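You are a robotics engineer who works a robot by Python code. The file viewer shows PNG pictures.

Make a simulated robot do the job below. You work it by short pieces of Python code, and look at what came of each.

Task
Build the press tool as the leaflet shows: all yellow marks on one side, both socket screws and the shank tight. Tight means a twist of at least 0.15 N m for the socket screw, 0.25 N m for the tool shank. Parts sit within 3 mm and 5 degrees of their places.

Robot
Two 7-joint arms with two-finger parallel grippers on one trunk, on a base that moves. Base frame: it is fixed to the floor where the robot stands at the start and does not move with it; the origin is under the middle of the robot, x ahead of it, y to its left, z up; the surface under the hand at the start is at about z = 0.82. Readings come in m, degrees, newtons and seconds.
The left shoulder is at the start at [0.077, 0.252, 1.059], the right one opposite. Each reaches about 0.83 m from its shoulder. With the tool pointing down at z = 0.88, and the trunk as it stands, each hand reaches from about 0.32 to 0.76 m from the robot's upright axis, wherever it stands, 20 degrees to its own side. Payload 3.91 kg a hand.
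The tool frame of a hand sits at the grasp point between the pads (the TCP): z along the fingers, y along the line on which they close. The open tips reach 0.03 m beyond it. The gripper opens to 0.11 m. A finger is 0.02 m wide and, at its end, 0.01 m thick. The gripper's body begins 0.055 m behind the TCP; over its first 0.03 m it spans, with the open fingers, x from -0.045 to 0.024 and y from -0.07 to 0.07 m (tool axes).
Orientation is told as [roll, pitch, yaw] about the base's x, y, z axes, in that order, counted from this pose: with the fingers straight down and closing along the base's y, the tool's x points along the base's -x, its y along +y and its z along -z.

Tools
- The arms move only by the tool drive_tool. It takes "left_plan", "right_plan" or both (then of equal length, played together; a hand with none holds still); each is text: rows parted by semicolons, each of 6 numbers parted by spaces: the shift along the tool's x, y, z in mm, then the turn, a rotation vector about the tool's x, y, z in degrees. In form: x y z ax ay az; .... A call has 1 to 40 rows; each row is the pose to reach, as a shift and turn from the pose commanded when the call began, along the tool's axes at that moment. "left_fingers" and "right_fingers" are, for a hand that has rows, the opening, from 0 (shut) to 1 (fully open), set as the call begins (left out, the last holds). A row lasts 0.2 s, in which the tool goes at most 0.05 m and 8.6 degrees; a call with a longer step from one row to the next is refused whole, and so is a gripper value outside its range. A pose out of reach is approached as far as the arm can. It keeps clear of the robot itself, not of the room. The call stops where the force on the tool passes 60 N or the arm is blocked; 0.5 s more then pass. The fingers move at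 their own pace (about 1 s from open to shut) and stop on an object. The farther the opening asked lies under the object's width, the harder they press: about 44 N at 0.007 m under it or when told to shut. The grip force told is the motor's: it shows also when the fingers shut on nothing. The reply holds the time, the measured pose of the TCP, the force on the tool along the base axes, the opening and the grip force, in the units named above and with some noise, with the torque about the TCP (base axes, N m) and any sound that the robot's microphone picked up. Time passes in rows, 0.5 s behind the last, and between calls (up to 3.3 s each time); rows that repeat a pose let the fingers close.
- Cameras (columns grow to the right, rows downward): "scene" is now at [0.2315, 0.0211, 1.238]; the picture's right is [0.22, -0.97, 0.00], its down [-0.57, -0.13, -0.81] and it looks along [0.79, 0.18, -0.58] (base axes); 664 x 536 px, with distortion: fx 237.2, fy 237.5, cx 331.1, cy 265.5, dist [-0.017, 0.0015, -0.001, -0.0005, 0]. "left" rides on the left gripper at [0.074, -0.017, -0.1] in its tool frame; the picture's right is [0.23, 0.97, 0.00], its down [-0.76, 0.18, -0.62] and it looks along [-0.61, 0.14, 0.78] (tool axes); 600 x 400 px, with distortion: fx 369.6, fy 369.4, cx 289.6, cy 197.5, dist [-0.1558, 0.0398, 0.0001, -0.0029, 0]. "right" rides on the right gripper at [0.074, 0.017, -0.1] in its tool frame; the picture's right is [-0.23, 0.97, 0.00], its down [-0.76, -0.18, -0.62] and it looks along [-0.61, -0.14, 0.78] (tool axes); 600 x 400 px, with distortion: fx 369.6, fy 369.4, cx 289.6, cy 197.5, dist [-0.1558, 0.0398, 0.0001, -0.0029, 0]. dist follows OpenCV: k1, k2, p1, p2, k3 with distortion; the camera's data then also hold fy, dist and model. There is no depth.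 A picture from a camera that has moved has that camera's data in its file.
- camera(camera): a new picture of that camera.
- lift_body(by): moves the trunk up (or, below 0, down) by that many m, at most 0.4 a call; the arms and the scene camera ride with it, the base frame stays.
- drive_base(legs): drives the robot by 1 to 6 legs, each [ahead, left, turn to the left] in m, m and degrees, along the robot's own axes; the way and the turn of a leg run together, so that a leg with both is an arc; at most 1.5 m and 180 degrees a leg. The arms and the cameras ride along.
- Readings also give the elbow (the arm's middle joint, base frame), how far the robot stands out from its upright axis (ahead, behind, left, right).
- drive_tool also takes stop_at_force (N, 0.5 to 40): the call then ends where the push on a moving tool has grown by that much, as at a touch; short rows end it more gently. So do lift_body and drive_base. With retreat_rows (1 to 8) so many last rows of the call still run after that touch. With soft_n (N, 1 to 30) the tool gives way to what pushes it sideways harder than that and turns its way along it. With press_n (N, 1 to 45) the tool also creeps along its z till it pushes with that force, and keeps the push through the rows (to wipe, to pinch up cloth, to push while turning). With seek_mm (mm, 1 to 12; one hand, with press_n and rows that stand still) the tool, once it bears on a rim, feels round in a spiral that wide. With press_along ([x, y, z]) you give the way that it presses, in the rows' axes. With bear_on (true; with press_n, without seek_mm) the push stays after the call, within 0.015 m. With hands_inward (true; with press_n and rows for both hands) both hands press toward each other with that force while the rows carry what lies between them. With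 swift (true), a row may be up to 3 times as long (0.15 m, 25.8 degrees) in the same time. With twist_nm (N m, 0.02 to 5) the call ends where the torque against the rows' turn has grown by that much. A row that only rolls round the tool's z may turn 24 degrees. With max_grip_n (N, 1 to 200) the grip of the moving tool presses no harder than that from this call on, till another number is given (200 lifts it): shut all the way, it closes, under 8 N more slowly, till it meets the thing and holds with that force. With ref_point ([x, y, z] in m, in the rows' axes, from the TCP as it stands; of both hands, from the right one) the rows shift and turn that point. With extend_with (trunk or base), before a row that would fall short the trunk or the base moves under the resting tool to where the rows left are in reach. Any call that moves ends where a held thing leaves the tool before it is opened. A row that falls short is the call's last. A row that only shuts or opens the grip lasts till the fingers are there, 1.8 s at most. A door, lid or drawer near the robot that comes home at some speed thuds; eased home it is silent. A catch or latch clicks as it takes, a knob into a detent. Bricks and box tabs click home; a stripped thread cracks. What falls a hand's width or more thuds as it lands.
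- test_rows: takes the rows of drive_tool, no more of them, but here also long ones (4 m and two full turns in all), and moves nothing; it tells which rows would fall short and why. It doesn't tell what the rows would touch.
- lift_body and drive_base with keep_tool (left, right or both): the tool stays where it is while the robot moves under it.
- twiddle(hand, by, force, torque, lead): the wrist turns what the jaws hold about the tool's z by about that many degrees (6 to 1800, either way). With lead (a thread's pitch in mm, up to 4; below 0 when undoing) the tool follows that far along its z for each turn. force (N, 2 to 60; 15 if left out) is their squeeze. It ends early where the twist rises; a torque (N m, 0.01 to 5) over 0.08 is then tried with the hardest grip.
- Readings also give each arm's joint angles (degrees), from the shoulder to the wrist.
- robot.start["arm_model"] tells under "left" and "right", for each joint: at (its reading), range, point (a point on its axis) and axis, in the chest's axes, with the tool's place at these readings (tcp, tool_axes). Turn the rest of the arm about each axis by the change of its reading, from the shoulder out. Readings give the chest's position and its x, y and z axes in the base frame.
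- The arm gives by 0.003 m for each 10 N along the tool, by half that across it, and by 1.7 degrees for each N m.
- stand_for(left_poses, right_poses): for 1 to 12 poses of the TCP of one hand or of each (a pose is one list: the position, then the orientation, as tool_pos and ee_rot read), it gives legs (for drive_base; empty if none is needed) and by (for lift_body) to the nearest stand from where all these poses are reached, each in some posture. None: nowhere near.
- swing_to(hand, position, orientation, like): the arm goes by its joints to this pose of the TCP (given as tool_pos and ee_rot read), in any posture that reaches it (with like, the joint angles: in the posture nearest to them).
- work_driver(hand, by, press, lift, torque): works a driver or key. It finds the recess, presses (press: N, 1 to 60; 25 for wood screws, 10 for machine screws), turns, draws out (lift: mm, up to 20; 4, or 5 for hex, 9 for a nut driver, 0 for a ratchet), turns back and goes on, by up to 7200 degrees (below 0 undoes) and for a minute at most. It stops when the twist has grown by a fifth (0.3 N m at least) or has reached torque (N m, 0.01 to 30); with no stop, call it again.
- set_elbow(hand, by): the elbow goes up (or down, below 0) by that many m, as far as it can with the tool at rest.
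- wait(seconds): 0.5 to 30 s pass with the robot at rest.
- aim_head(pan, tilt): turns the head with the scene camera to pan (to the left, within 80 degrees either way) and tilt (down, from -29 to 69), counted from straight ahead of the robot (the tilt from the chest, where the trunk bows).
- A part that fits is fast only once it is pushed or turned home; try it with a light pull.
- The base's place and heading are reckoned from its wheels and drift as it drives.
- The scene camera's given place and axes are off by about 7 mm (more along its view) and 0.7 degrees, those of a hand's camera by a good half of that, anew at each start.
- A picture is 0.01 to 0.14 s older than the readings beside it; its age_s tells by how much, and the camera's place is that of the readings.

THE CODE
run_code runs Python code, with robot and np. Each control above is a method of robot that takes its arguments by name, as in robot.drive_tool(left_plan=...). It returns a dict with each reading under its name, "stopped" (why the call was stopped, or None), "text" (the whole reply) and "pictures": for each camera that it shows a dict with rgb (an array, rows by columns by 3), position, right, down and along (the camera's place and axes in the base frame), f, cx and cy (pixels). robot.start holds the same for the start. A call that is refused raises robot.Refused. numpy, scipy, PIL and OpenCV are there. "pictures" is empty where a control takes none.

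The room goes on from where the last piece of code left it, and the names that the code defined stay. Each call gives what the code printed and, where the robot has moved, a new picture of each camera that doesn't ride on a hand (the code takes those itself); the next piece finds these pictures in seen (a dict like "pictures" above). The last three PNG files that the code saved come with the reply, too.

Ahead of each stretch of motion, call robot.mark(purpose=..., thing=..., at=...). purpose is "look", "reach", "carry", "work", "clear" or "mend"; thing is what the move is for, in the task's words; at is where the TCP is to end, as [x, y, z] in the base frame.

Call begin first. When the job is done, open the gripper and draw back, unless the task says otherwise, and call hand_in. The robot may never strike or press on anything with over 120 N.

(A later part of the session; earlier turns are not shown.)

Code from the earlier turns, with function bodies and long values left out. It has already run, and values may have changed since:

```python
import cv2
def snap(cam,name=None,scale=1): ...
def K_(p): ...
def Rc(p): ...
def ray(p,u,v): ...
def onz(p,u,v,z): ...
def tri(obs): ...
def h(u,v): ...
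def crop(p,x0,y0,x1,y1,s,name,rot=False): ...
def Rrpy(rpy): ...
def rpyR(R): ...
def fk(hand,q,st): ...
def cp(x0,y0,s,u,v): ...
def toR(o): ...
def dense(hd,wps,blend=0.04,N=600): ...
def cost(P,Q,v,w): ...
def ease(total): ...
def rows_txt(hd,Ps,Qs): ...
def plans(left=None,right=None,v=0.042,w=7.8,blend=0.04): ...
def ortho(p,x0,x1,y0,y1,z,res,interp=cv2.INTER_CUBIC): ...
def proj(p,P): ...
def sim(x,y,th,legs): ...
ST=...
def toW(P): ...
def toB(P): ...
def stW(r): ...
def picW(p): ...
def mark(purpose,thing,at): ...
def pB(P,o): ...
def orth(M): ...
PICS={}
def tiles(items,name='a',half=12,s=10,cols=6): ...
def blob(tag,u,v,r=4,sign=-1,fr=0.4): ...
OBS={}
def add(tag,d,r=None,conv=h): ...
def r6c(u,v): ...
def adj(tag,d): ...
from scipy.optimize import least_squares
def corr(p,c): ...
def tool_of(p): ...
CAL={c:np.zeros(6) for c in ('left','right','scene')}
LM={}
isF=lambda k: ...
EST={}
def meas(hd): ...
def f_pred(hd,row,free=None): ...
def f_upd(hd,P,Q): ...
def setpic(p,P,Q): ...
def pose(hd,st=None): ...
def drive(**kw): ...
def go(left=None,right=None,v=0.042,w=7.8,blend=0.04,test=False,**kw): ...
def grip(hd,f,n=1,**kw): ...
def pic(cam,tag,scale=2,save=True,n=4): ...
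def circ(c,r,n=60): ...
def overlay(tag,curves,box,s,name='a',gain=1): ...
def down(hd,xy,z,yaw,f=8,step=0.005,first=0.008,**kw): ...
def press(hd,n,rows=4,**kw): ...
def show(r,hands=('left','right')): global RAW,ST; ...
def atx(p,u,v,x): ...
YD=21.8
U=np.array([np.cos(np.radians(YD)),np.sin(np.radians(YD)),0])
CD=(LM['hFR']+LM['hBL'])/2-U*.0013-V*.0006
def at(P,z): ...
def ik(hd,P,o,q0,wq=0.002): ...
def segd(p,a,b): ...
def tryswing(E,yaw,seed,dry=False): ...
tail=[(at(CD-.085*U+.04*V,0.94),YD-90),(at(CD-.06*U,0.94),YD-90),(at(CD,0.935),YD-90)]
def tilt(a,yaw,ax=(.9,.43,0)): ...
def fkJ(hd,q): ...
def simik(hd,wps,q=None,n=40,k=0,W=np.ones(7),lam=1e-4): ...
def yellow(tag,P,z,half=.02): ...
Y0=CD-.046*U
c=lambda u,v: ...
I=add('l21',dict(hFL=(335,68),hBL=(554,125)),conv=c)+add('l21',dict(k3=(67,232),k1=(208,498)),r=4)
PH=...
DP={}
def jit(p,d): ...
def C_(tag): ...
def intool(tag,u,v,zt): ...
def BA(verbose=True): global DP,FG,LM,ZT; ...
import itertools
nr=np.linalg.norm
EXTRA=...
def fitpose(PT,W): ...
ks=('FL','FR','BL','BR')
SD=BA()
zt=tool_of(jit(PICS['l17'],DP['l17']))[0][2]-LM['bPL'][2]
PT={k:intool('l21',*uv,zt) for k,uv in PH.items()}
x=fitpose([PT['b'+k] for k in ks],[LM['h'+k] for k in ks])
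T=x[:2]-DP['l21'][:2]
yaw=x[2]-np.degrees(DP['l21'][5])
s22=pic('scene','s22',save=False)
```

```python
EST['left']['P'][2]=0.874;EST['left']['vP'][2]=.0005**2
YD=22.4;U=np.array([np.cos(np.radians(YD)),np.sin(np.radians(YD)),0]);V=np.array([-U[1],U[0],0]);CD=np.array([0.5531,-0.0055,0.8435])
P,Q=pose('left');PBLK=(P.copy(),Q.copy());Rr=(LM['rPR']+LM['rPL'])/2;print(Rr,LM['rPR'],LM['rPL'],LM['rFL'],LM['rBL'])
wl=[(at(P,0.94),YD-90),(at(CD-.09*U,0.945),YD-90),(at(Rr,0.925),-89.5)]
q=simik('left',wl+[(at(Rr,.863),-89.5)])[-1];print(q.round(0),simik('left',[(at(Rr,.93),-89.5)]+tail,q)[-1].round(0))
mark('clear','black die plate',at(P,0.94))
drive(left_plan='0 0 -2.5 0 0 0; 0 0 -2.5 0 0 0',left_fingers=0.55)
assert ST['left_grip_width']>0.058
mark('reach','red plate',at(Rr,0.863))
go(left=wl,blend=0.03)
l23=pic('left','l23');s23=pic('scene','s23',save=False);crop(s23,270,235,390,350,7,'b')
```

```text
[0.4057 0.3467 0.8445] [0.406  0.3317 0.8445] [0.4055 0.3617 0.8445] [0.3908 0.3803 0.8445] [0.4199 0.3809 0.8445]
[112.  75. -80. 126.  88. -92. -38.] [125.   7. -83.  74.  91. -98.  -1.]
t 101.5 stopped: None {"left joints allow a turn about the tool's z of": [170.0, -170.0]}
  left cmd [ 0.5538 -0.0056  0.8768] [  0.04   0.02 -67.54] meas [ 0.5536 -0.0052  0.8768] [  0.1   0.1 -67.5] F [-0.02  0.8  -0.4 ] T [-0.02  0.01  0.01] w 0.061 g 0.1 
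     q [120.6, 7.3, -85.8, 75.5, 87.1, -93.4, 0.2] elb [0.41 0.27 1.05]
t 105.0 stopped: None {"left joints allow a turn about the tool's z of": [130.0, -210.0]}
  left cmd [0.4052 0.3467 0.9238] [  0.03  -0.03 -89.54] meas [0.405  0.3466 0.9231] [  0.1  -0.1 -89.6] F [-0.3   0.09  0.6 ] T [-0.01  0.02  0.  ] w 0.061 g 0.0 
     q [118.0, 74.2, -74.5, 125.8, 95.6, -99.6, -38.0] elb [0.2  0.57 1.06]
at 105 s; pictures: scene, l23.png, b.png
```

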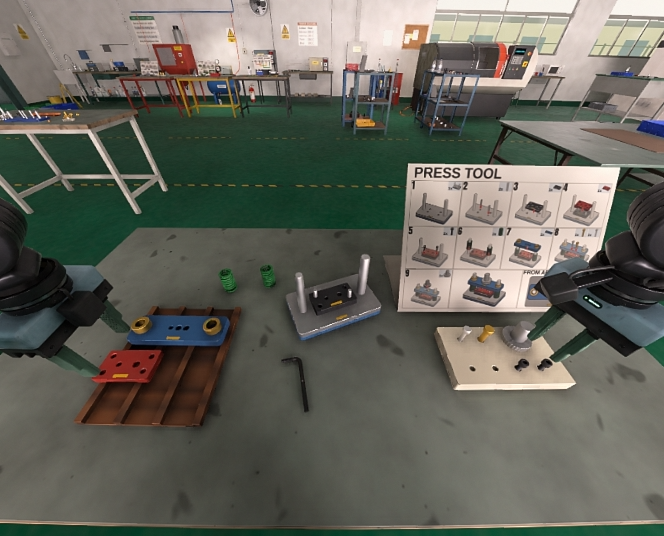

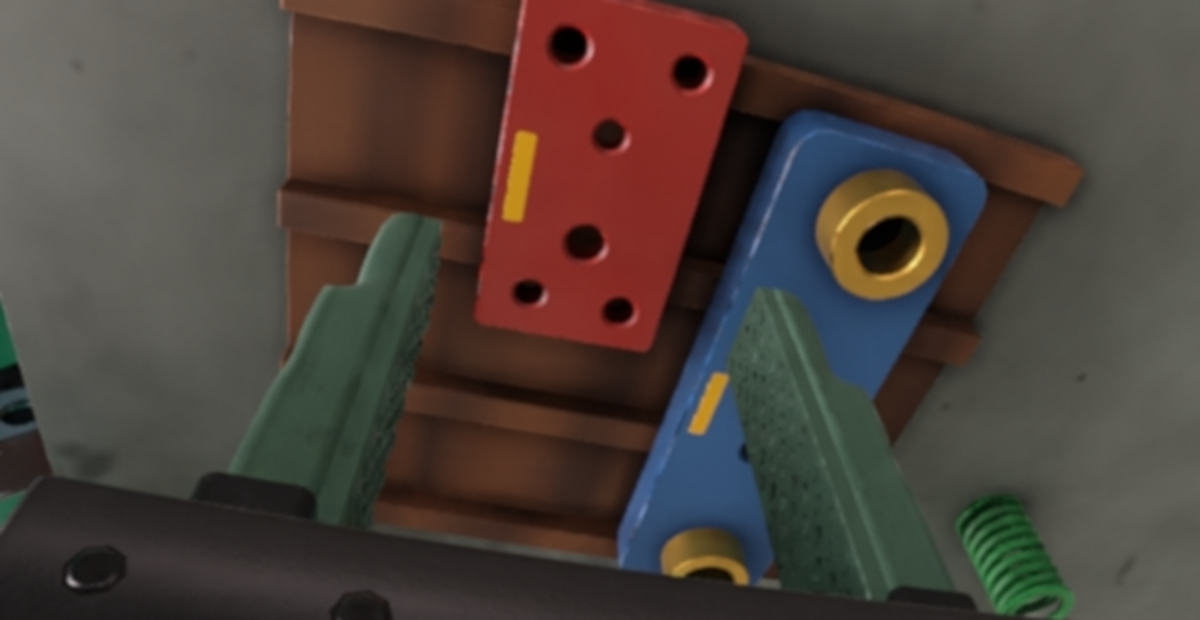

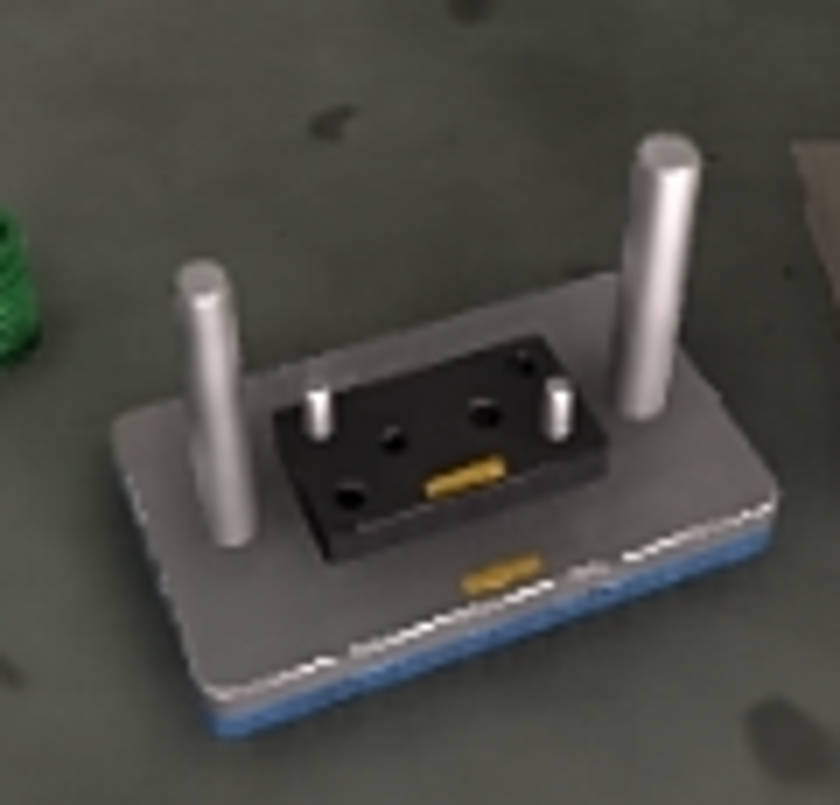

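```python
I=add('l23',dict(rFL=(570,47),rBL=(691,74),rPL=(610,135),rPR=(585,244),rFR=(529,293),rBR=(619,312),BuL=(888,245)))+add('l23',dict(k11=(1081,377)),r=4)+add('l10',dict(k11=(1141,126),BuR=(903,303)))
add('s6',dict(BuL=(488,161),BuR=(990,166)),conv=lambda u,v:cp(70,300,7,u,v))
tiles(I,cols=5,half=20,s=6)
SD=BA()
for k in 'rFL rBL rPL rPR rFR rBR uL uM uR BuL BuR'.split(): print(k,LM[k],(SD[k]*1e3).round(1))
print(DP['l23'])
q=C_('l23');print('red far edge',onz(q,*h(722,135),LM['rPL'][2]),'blue near top',onz(q,*h(770,195),LM['uM'][2]),'bottom',onz(q,*h(752,190),.8325),'rail',onz(q,*h(700,262),.8325),onz(q,*h(760,118),.8325))
```

```text
l10 {'k11': (38.8, 0.6)}
l23 {'k11': (-26.4, 10.3)}
left [-2.32 -1.53  1.95] [-0.08 -0.17  0.25] sd [0.24 0.58 0.71] [0.1  0.08 0.07]
right [-2.03 -0.28 -3.4 ] [0.26 0.09 0.42] sd [0.26 0.53 0.67] [0.09 0.08 0.06]
scene [  2.84  -6.74 -13.66] [-0.15  0.24 -0.42] sd [1.22 1.86 0.9 ] [0.24 0.11 0.06]
finger [ 0.0095  0.0008  0.0286  0.0095  0.0146 -0.0003] table 0.8202346214540049
rFL [0.3911 0.3794 0.8453] [0.5 0.6 1.2]
rBL [0.4198 0.3801 0.8453] [0.6 0.6 1.2]
rPL [0.4052 0.3612 0.8452] [0.5 0.6 1.2]
rPR [0.4059 0.3311 0.8452] [0.5 0.5 1.2]
rFR [0.3944 0.3128 0.8452] [0.5 0.5 1.2]
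rBR [0.4201 0.3124 0.8452] [0.6 0.5 1.2]
uL [0.4781 0.3061 0.8472] [0.6 0.4 1. ]
uM [0.478  0.2908 0.8472] [0.6 0.4 1. ]
uR [0.478  0.2756 0.8472] [0.6 0.4 1. ]
BuL [0.4757 0.3574 0.863 ] [0.8 0.7 1.3]
BuR [0.4774 0.222  0.8605] [0.7 0.5 1.2]
[-0.0012 -0.0016  0.0001 -0.0012  0.0004 -0.0054]
red far edge [0.4316 0.3677 0.8452] blue near top [0.4481 0.3565 0.8472] bottom [0.4481 0.3515 0.8325] rail [0.4412 0.3268 0.8325] [0.4432 0.3709 0.8325]
at 105 s; pictures: a.png
```

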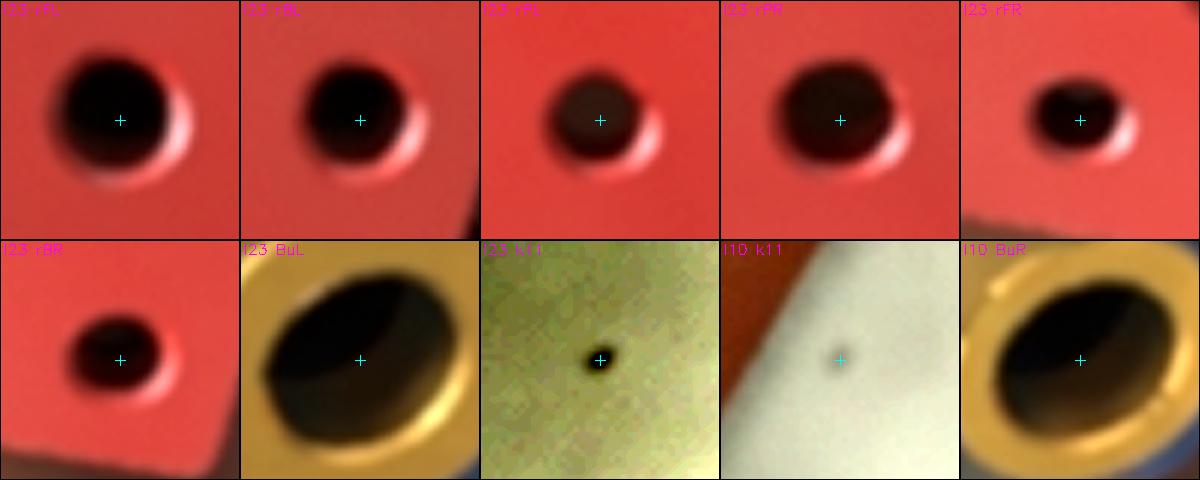

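```python
print(onz(C_('l5'),*OBS[('l5','k10')],.8215),onz(C_('l23'),*OBS[('l23','k11')],.8215))
OBS[('l23','k10')]=OBS.pop(('l23','k11'));adj('l23',dict(BuL=(.5,1)));adj('l10',dict(BuR=(1.2,.3)))
SD=BA()
for k in 'rFL rBL rPL rPR rFR rBR uL uM uR BuL BuR hBL bPL'.split(): print(k,LM[k],(SD[k]*1e3).round(1))
print(DP['l23'])
q=C_('l23');print('red far edge',onz(q,*h(722,135),LM['rPL'][2]),'blue near top',onz(q,*h(770,195),LM['uM'][2]),'bottom',onz(q,*h(752,190),.8325))
```

```text
[0.5989 0.3128 0.8215] [0.5986 0.3121 0.8215]
left [-2.24 -1.39  1.49] [-0.11 -0.2   0.24] sd [0.23 0.59 0.72] [0.1  0.08 0.07]
right [-2.1  -0.11 -3.94] [0.23 0.11 0.42] sd [0.26 0.54 0.68] [0.09 0.08 0.06]
scene [  2.37  -6.68 -13.97] [-0.1   0.28 -0.44] sd [1.17 1.84 0.9 ] [0.24 0.11 0.06]
finger [ 0.0095  0.0008  0.0282  0.0096  0.0146 -0.0008] table 0.8212987721875207
rFL [0.3915 0.3805 0.8444] [0.4 0.4 1. ]
rBL [0.4205 0.3812 0.8444] [0.4 0.4 1. ]
rPL [0.4058 0.3621 0.8443] [0.4 0.4 1. ]
rPR [0.4066 0.3319 0.8443] [0.4 0.4 1. ]
rFR [0.3951 0.3135 0.8444] [0.4 0.5 1. ]
rBR [0.421  0.3132 0.8443] [0.4 0.4 1. ]
uL [0.4772 0.3053 0.8484] [0.5 0.4 1. ]
uM [0.4771 0.2901 0.8485] [0.5 0.4 1. ]
uR [0.4771 0.2753 0.8484] [0.6 0.4 1. ]
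BuL [0.4773 0.3584 0.8623] [0.6 0.5 1.1]
BuR [0.4771 0.222  0.8619] [0.6 0.5 1.2]
hBL [0.5542 0.0312 0.8435] [0.3 0.3 0.9]
bPL [0.3741 0.2477 0.8468] [0.3 0.3 0.9]
[-0.0007 -0.0002 -0.     -0.0003  0.0001 -0.0007]
red far edge [0.4324 0.369  0.8443] blue near top [0.4483 0.3585 0.8485] bottom [0.4487 0.353  0.8325]
at 105 s; pictures: none, as the robot has not moved
```

```python
Rr=(LM['rPR']+LM['rPL'])/2-DP['l23'][:3]-[.001,0,0]
mark('reach','red plate',at(Rr,0.863))
r=down('left',Rr,0.863,-88.6,f=6,step=.01,first=.015)
l24=pic('left','l24')
if not r['stopped']:
    grip('left',0);l25=pic('left','l25')
```

```text
t 107.8 stopped: None {"left joints allow a turn about the tool's z of": [130.0, -210.0]}
  left cmd [0.4061 0.3473 0.8634] [ -0.03   0.   -88.65] meas [0.4062 0.3476 0.8633] [ -0.1   0.  -88.8] F [-1.01  0.38  0.4 ] T [ 0.01 -0.01 -0.01] w 0.061 g 0.2 
     q [110.7, 74.7, -77.9, 126.2, 88.1, -92.5, -37.9] elb [0.19 0.56 1.04]
t 108.8 stopped: None {'left_mean force': array([ 0.36, -0.16,  0.08]), "left joints allow a turn about the tool's z of": [130.0, -210.0]}
  left cmd [0.4061 0.3473 0.8634] [ -0.03   0.   -88.65] meas [0.4063 0.3477 0.8633] [ -0.2   0.  -88.8] F [-0.29 -0.31  0.4 ] T [-0.06 -0.04 -0.03] w 0.0516 g 43.9 
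     q [110.7, 74.6, -77.9, 126.1, 88.1, -92.5, -37.9] elb [0.19 0.56 1.04]
at 109 s; pictures: scene, l24.png, l25.png
```

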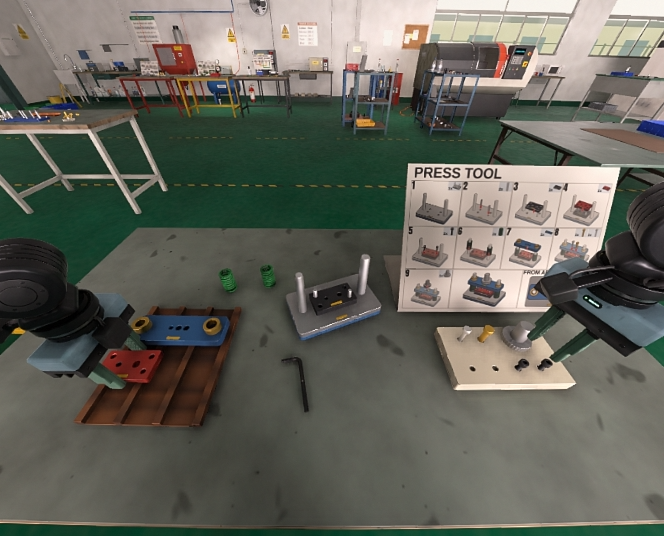

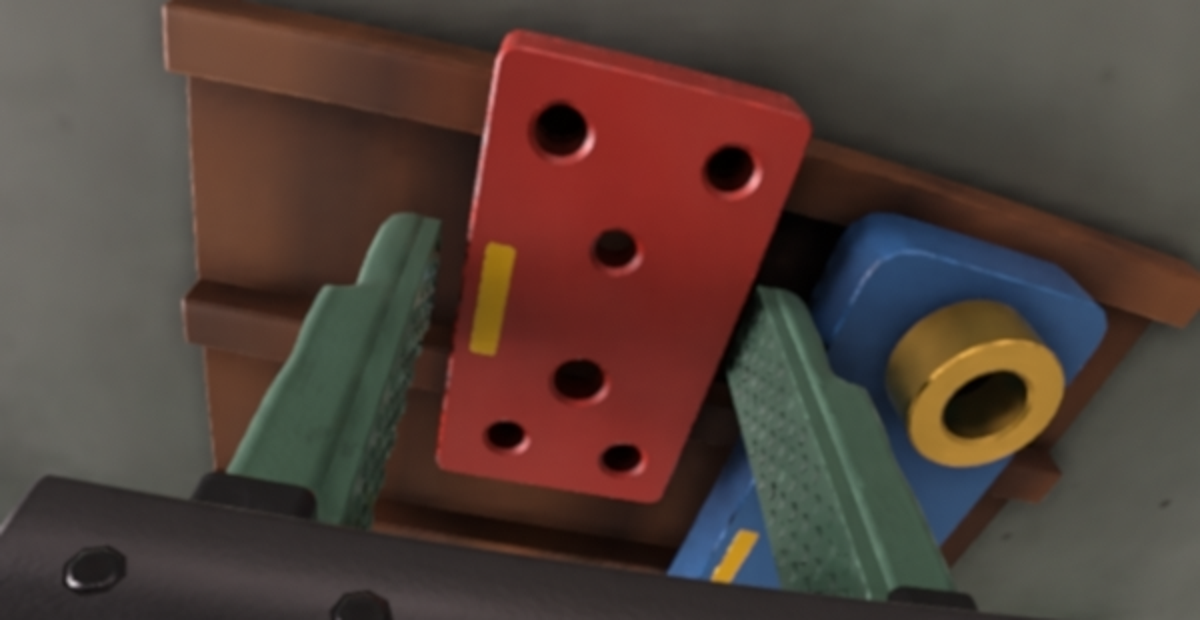

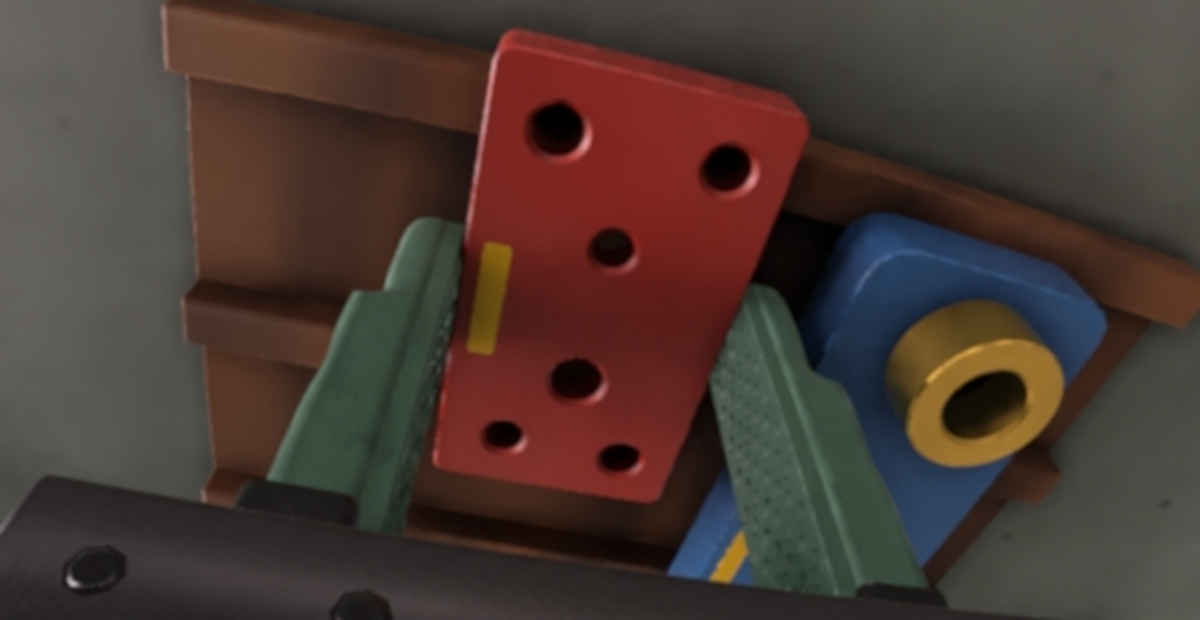

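```python
P,Q=pose('left');s=LM['sc1']-DP['r17'][:3];print(s)
T=np.array([0.5533,-0.0053,0])
wl=[(at(P,0.93),-88.6),(at(T-.085*U+.02*V,0.94),YD-90),(at(T-.055*U,0.94),YD-90),(at(T,0.935),YD-90)]
wr=[(at(s,0.92),YD-90),(at(s,0.887),YD-90)]
print(simik('left',wl)[-1].round(0))
t=robot.test_rows(**plans(left=wl,right=wr,blend=.03))['text'];assert t.startswith('every'),t
mark('carry','red plate, onto the dowels',at(T,0.889))
go(left=wl,right=wr,blend=.03)
l26=pic('left','l26');r26=pic('right','r26')
overlay('l26',[circ(LM['pL'],.0055),circ(LM['hBL']+[0,0,.0145],.005),circ(LM['hFL']+[0,0,.0145],.0055),circ(LM['hY'],.0005)],(190,0,470,260),4,gain=1.5)
```

```text
[ 0.4062 -0.3278  0.8646]
[125.   7. -81.  74.  90. -99.  -0.]
t 112.3 stopped: None {"left joints allow a turn about the tool's z of": [170.0, -170.0], "right joints allow a turn about the tool's z of": [230.0, -110.0]}
  left cmd [ 0.5543 -0.0046  0.9343] [ -0.04   0.04 -67.66] meas [ 0.5543 -0.0046  0.9339] [ -0.1   0.1 -67.8] F [ 0.72 -0.68 -3.2 ] T [ 0.02  0.02 -0.03] w 0.0516 g 44.2 
     q [125.6, 6.7, -82.8, 74.0, 91.0, -98.3, -0.5] elb [0.41 0.26 1.08]
  right cmd [ 0.4062 -0.3277  0.8871] [ -0.     0.01 -67.59] meas [ 0.407  -0.3272  0.8875] [ -0.    0.  -67.5] F [ 0.92 -0.88 -0.1 ] T [ 0.01 -0.01  0.01] w 0.0262 g 0.0 
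     q [120.6, 72.9, -84.3, 127.4, -88.0, 93.5, -57.6] elb [ 0.2  -0.56  1.06]
at 112 s; pictures: scene, l26.png, r26.png, a.png
```

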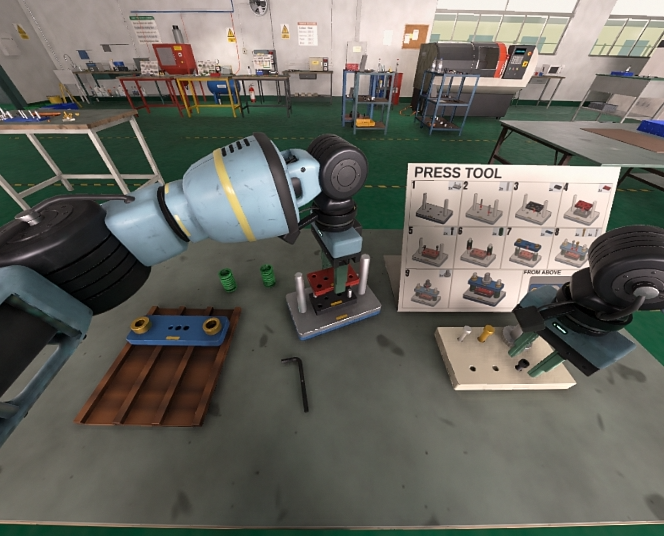

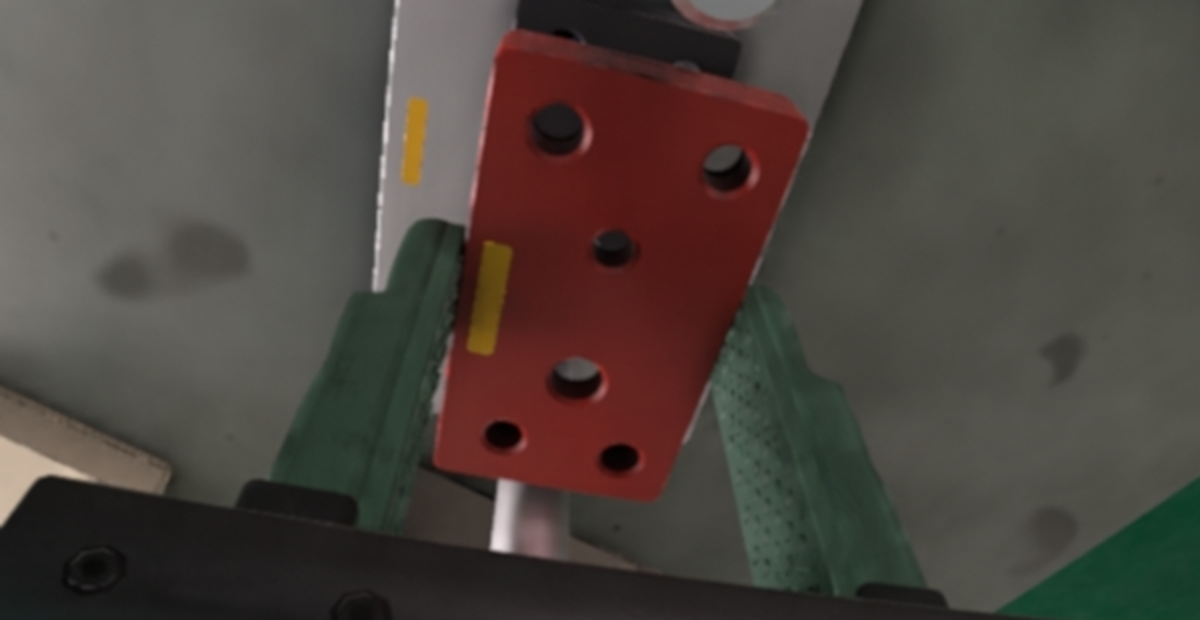

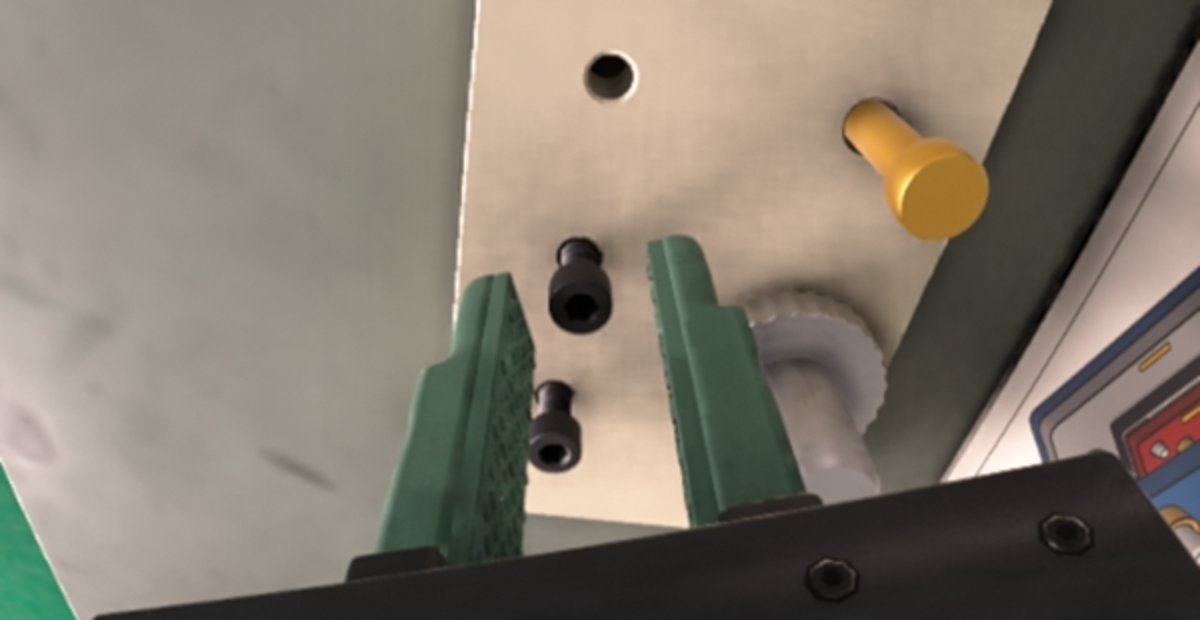

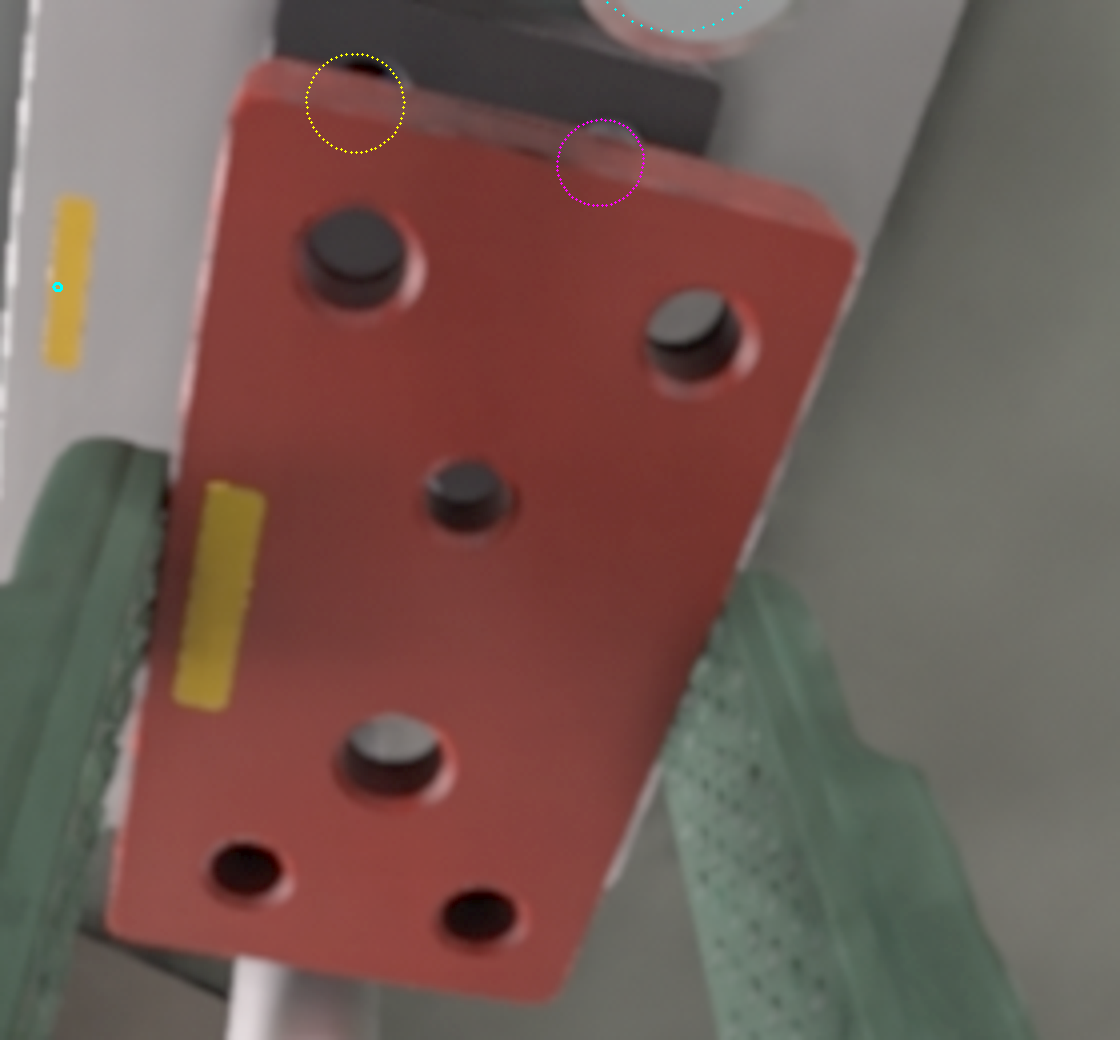

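```python
def reg(ta,tb,P,z,half=.015,res=.0002):
    ims=[cv2.GaussianBlur(ortho(C_(t),P[0]-half,P[0]+half,P[1]-half,P[1]+half,z,res).astype(np.float32)[...,2],(0,0),1.5) for t in (ta,tb)]
    cc,M=cv2.findTransformECC(ims[0],ims[1],np.eye(2,3,dtype=np.float32),cv2.MOTION_TRANSLATION,(3,200,1e-6),None,1)
    return np.array([-M[1,2],-M[0,2]])*res,cc
D=[]
for P_,z in ((LM['hY'],LM['hY'][2]),(onz(C_('l21'),*h(200,250),ZT),ZT),(onz(C_('l21'),*h(1060,345),ZT),ZT)):
    d,cc=reg('l21','l26',P_,z);D.append(d);print(P_,d*1e3,cc)
c=lambda u,v:cp(190,0,4,u,v)
zt=0.8634-LM['rPL'][2]
PTr={k:intool('l26',*c(*uv),zt) for k,uv in dict(FL=(359,263),BL=(697,341),FR=(249,874),BR=(481,918)).items()}
x=fitpose([PTr[k] for k in ks],[LM['h'+k] for k in ks]);print(x[:2]+D[0],pose('left')[0])
add('r26',dict(sc1=(580,307),sc2=(553,453),pg=(943,197)))
print(intool('r26',*OBS[('r26','sc1')],.8871-.8648)*1e3)
P,_=pose('right');s=P+toR(YD-90)@intool('r26',*OBS[('r26','sc1')],.8871-.8648)
overlay('r26',[circ(s,.0065),circ(s-[0,0,.008],.0065),circ(s-[0,0,.023],.005)],(255,105,325,180),10,gain=1.8)
```

```text
[ 0.5099 -0.0243  0.8437] [0.8215 0.9164] 0.9619760316425433
[ 0.4646 -0.1092  0.8213] [1.2864 0.9109] 0.9354824699870495
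[0.743  0.0379 0.8213] [0.4723 1.3779] 0.9564633459671225
fit [  0.5534  -0.0062 -67.6778] [ 0.2  -0.12 -0.    0.12 -0.06 -0.13 -0.14  0.14]
[ 0.5542 -0.0053] [ 0.5543 -0.0046  0.9343]
[ 1.6962 -1.2571 22.3   ]
at 112 s; pictures: a.png
```

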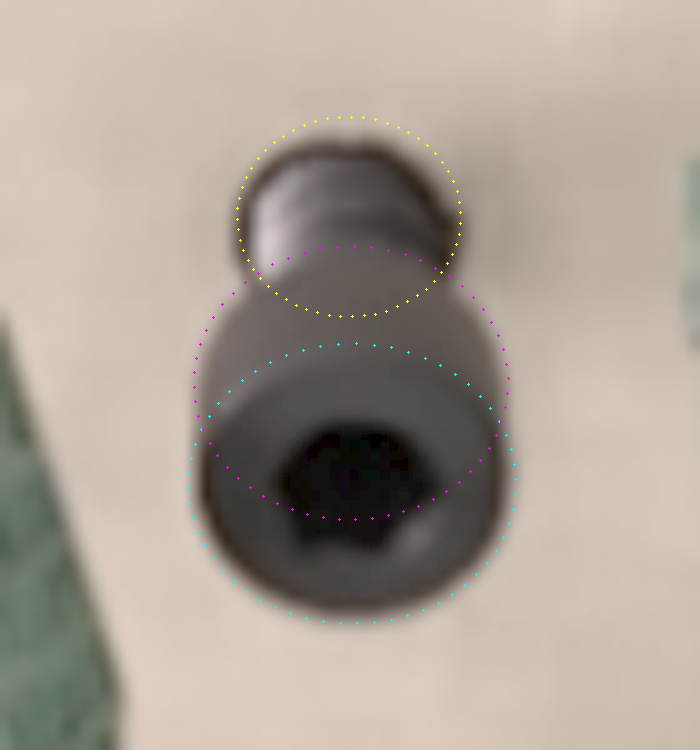

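```python
T=x[:2]+D[0]
mark('work','red plate, down over the dowels',at(T,0.889))
down('left',T,0.8855,x[2],f=7,step=.006)
l27=pic('left','l27');s27=pic('scene','s27',save=False);crop(s27,270,215,390,350,7,'b')
I=add('r17',dict(w2=(606,23)))+add('r26',dict(w2=(611,76)))+add('r13',dict(w1=(614,90)))+add('r15',dict(w1=(190,585)))+add('s23',dict(w1=(472.5,368),w2=(496,368)),conv=lambda u,v:(u,v),r=4)
I+=[(t,k,*OBS[(t,k)]) for t in ('r26','r13') for k in ('sc1','sc2','pg') if (t,k) in OBS]
tiles(I,cols=6,half=28,s=4)
```

```text
t 114.5 stopped: None {"left joints allow a turn about the tool's z of": [170.0, -170.0]}
  left cmd [ 0.5542 -0.0056  0.8881] [ -0.05   0.04 -67.67] meas [ 0.5537 -0.0058  0.8879] [ -0.2   0.2 -67.7] F [-0.82  0.68 -0.5 ] T [-0.11  0.06 -0.03] w 0.0516 g 43.7 
     q [121.1, 7.1, -84.6, 75.0, 87.5, -94.8, -0.2] elb [0.41 0.27 1.05]
at 115 s; pictures: scene, l27.png, b.png, a.png
```

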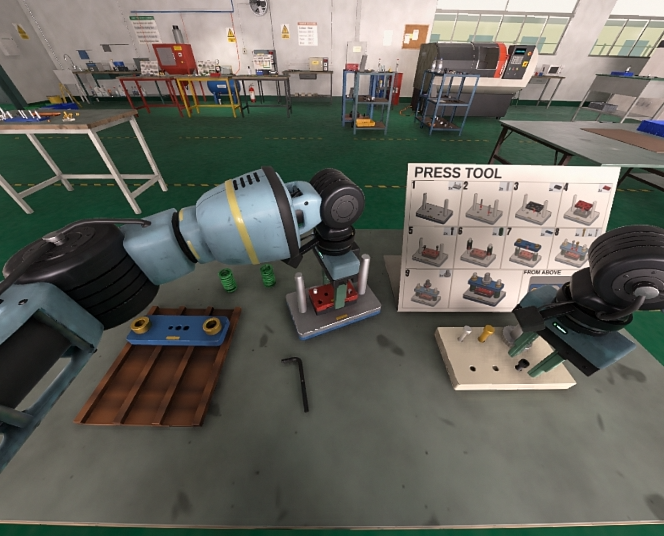

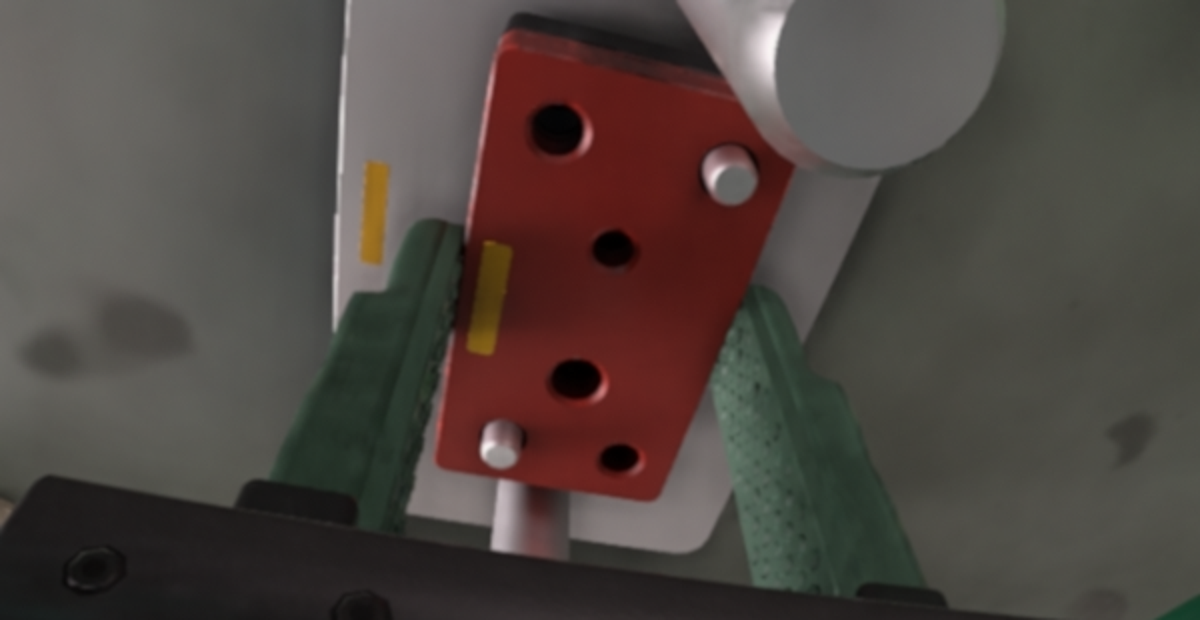

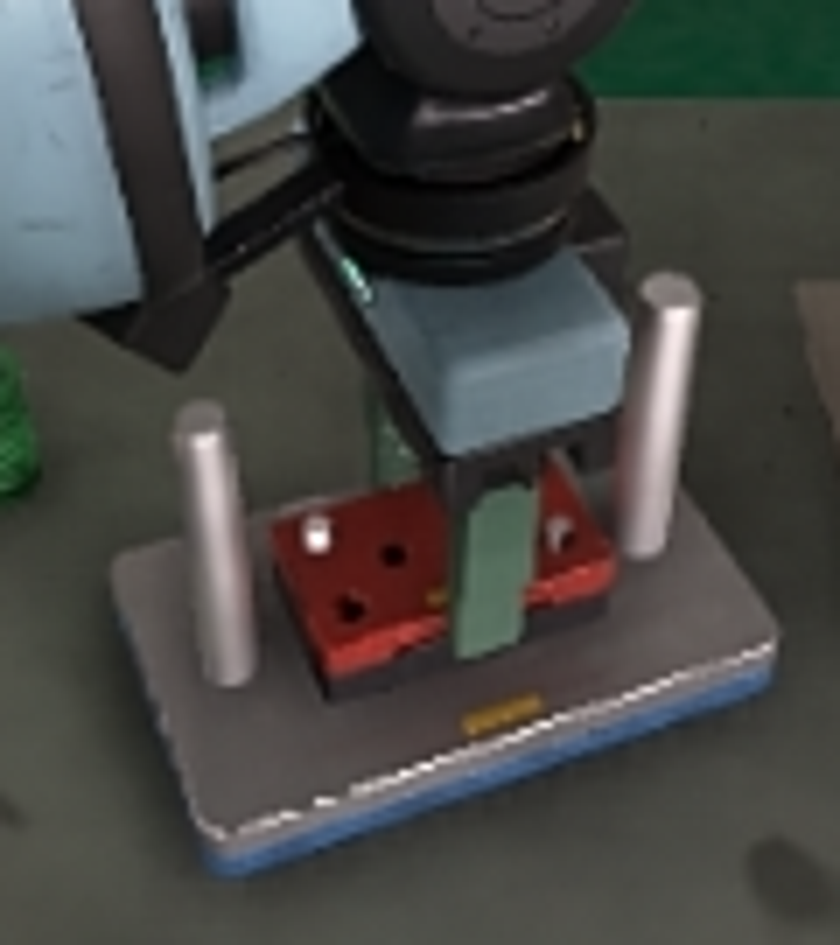

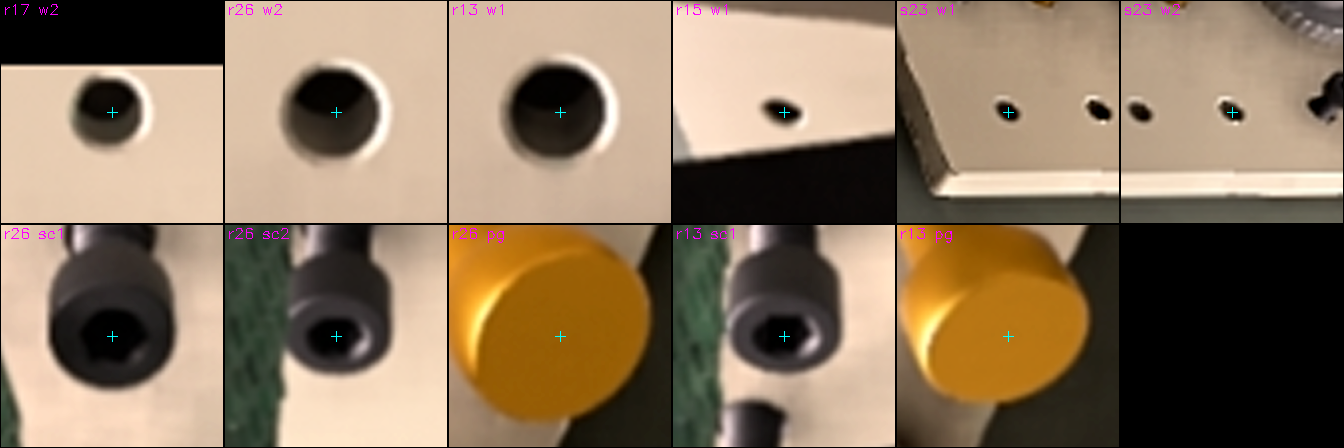

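```python
EST['left']['P'][2]=0.8853
adj('r26',dict(pg=(1,-.5),sc2=(0,-.3),sc1=(0,-.3)));adj('r13',dict(pg=(0,.6)))
SD=BA()
for k in 'sc1 sc2 w1 w2 d1 d2 ps pg hFL hBR'.split(): print(k,LM[k],(SD[k]*1e3).round(1))
print(DP['r26'])
P,Q=tool_of(jit(PICS['r26'],DP['r26']));print(Q.T@(LM['sc1']-P)*1e3)
P,Q=tool_of(jit(PICS['r8'],DP['r8']));print('dowel then',Q.T@(LM['d1']-P)*1e3, intool('r10',*h(586.5,331),(Q.T@(LM['d1']-P))[2])*1e3)
```

```text
left [-2.25 -1.34  1.49] [-0.1  -0.19  0.24] sd [0.23 0.59 0.72] [0.1  0.08 0.07]
right [-2.1  -0.01 -3.98] [0.26 0.11 0.42] sd [0.26 0.54 0.68] [0.09 0.08 0.06]
scene [  2.53  -6.21 -14.04] [-0.04  0.26 -0.43] sd [1.16 1.82 0.89] [0.23 0.11 0.06]
finger [ 0.0095  0.0008  0.0282  0.0096  0.0146 -0.0009] table 0.8212214003871422
sc1 [ 0.4057 -0.3272  0.8649] [0.3 0.7 1.2]
sc2 [ 0.4057 -0.3669  0.8651] [0.3 1.  1.4]
w1 [ 0.4054 -0.247   0.8424] [0.3 0.4 1.1]
w2 [ 0.4058 -0.2876  0.8413] [0.3 0.6 1.8]
d1 [ 0.4052 -0.2469  0.869 ] [0.3 0.7 1.4]
d2 [ 0.4053 -0.2867  0.8694] [0.3 0.8 1.3]
ps [ 0.4603 -0.2464  0.8803] [0.5 0.5 1.1]
pg [ 0.4608 -0.2867  0.8798] [0.5 0.5 1.1]
hFL [0.5274 0.0202 0.8434] [0.3 0.3 0.9]
hBR [ 0.5792 -0.0321  0.8434] [0.4 0.3 0.9]
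[ 0.0013 -0.0002  0.0008 -0.0003 -0.      0.0006]
[ 1.2367 -1.3876 22.9867]
dowel then [-0.0848 -0.4103 15.6938] [ 0.0635 -0.4126 15.6938]
at 115 s; pictures: none, as the robot has not moved
```

```python
EST['right']['P']=EST['right']['P']+DP['r26'][:3]
P,Q=pose('right');mark('reach','first socket screw (the left hand lets the red plate go)',P+Q@[.00124,-.001,0])
drive(left_plan='0 0 -2.5 0 0 0; 0 0 -2.5 0 0 0',left_fingers=0.56,right_plan='1.24 -1 0.3 0 0 0; 1.24 -1 0.3 0 0 0')
assert ST['left_grip_width']>0.058
grip('right',0);r28=pic('right','r28');ZS=pose('right')[0][2]-LM['sc1'][2]
assert 0.009<ST['right_grip_width']<0.0135
Pl,_=pose('left');P,_=pose('right');H=LM['hFL']+.0004*U;S1=[0.6103,0.2345]
wl=[(at(Pl,0.93),YD-90),(at(CD+.08*U,0.935),None),(at(S1,0.935),None),(at(S1,0.879),YD-90)]
wr=[(at(P,0.965),YD-90),(at(H-.06*U-.04*V,0.975),None),(at(H,0.975),None),(at(H,0.955),YD-90)]
print(simik('left',wl)[-1].round(0))
t=robot.test_rows(**plans(left=wl,right=wr,blend=.03))['text'];assert t.startswith('every'),t
mark('carry','first socket screw, to the front-left hole',at(H,0.91))
go(left=wl,right=wr,blend=.03,v=.04)
l29=pic('left','l29');r29=pic('right','r29');s29=pic('scene','s29',save=False)
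```

```text
t 115.3 stopped: None {"left joints allow a turn about the tool's z of": [170.0, -170.0], "right joints allow a turn about the tool's z of": [220.0, -110.0]}
  left cmd [ 0.5541 -0.0057  0.8889] [ -0.08   0.04 -67.67] meas [ 0.5544 -0.0062  0.8899] [ -0.2   0.1 -67.7] F [ 0.21 -0.3  -0.3 ] T [-0.    0.02 -0.01] w 0.0617 g 0.0 
     q [121.2, 7.1, -84.5, 75.0, 87.6, -94.9, -0.2] elb [0.41 0.27 1.05]
  right cmd [ 0.4059 -0.3238  0.8876] [ -0.01   0.01 -67.57] meas [ 0.4055 -0.3248  0.887 ] [ -0.1   0.  -67.4] F [0.19 0.5  0.2 ] T [ 0.04  0.   -0.01] w 0.0262 g 0.1 
     q [120.5, 72.9, -84.3, 127.8, -88.1, 93.4, -57.2] elb [ 0.21 -0.56  1.06]
t 115.9 stopped: None {'right_mean force': array([-0.23,  0.12, -0.03]), "right joints allow a turn about the tool's z of": [220.0, -110.0]}
  right cmd [ 0.4057 -0.3245  0.8877] [ -0.01   0.01 -67.56] meas [ 0.4056 -0.3247  0.8878] [  0.   -0.  -67.5] F [ 0.12 -0.8   0.6 ] T [-0.03  0.03 -0.05] w 0.0114 g 43.4 
     q [120.5, 72.8, -84.2, 127.8, -88.0, 93.5, -57.2] elb [ 0.21 -0.56  1.06]
[120.  35. -84.  78.  87. -94. -25.]
t 119.3 stopped: None {"left joints allow a turn about the tool's z of": [140.0, -190.0], "right joints allow a turn about the tool's z of": [210.0, -130.0]}
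  left cmd [0.6106 0.2347 0.8785] [  0.04  -0.   -67.62] meas [0.6103 0.2349 0.8784] [  0.2  -0.  -67.7] F [-0.19 -0.5  -0.1 ] T [-0.01 -0.    0.  ] w 0.0617 g 0.0 
     q [120.1, 35.2, -84.1, 78.6, 87.1, -93.9, -24.8] elb [0.37 0.42 1.05]
  right cmd [0.5278 0.0193 0.9543] [  0.01   0.01 -67.58] meas [0.5285 0.0184 0.9534] [  0.    0.1 -67.5] F [-1.29 -0.43  0.4 ] T [ 0.02 -0.01  0.01] w 0.0114 g 43.9 
     q [129.9, 7.4, -85.4, 79.0, -83.8, 96.8, -39.8] elb [ 0.41 -0.26  1.1 ]
at 119 s; pictures: scene, r28.png, l29.png, r29.png
```

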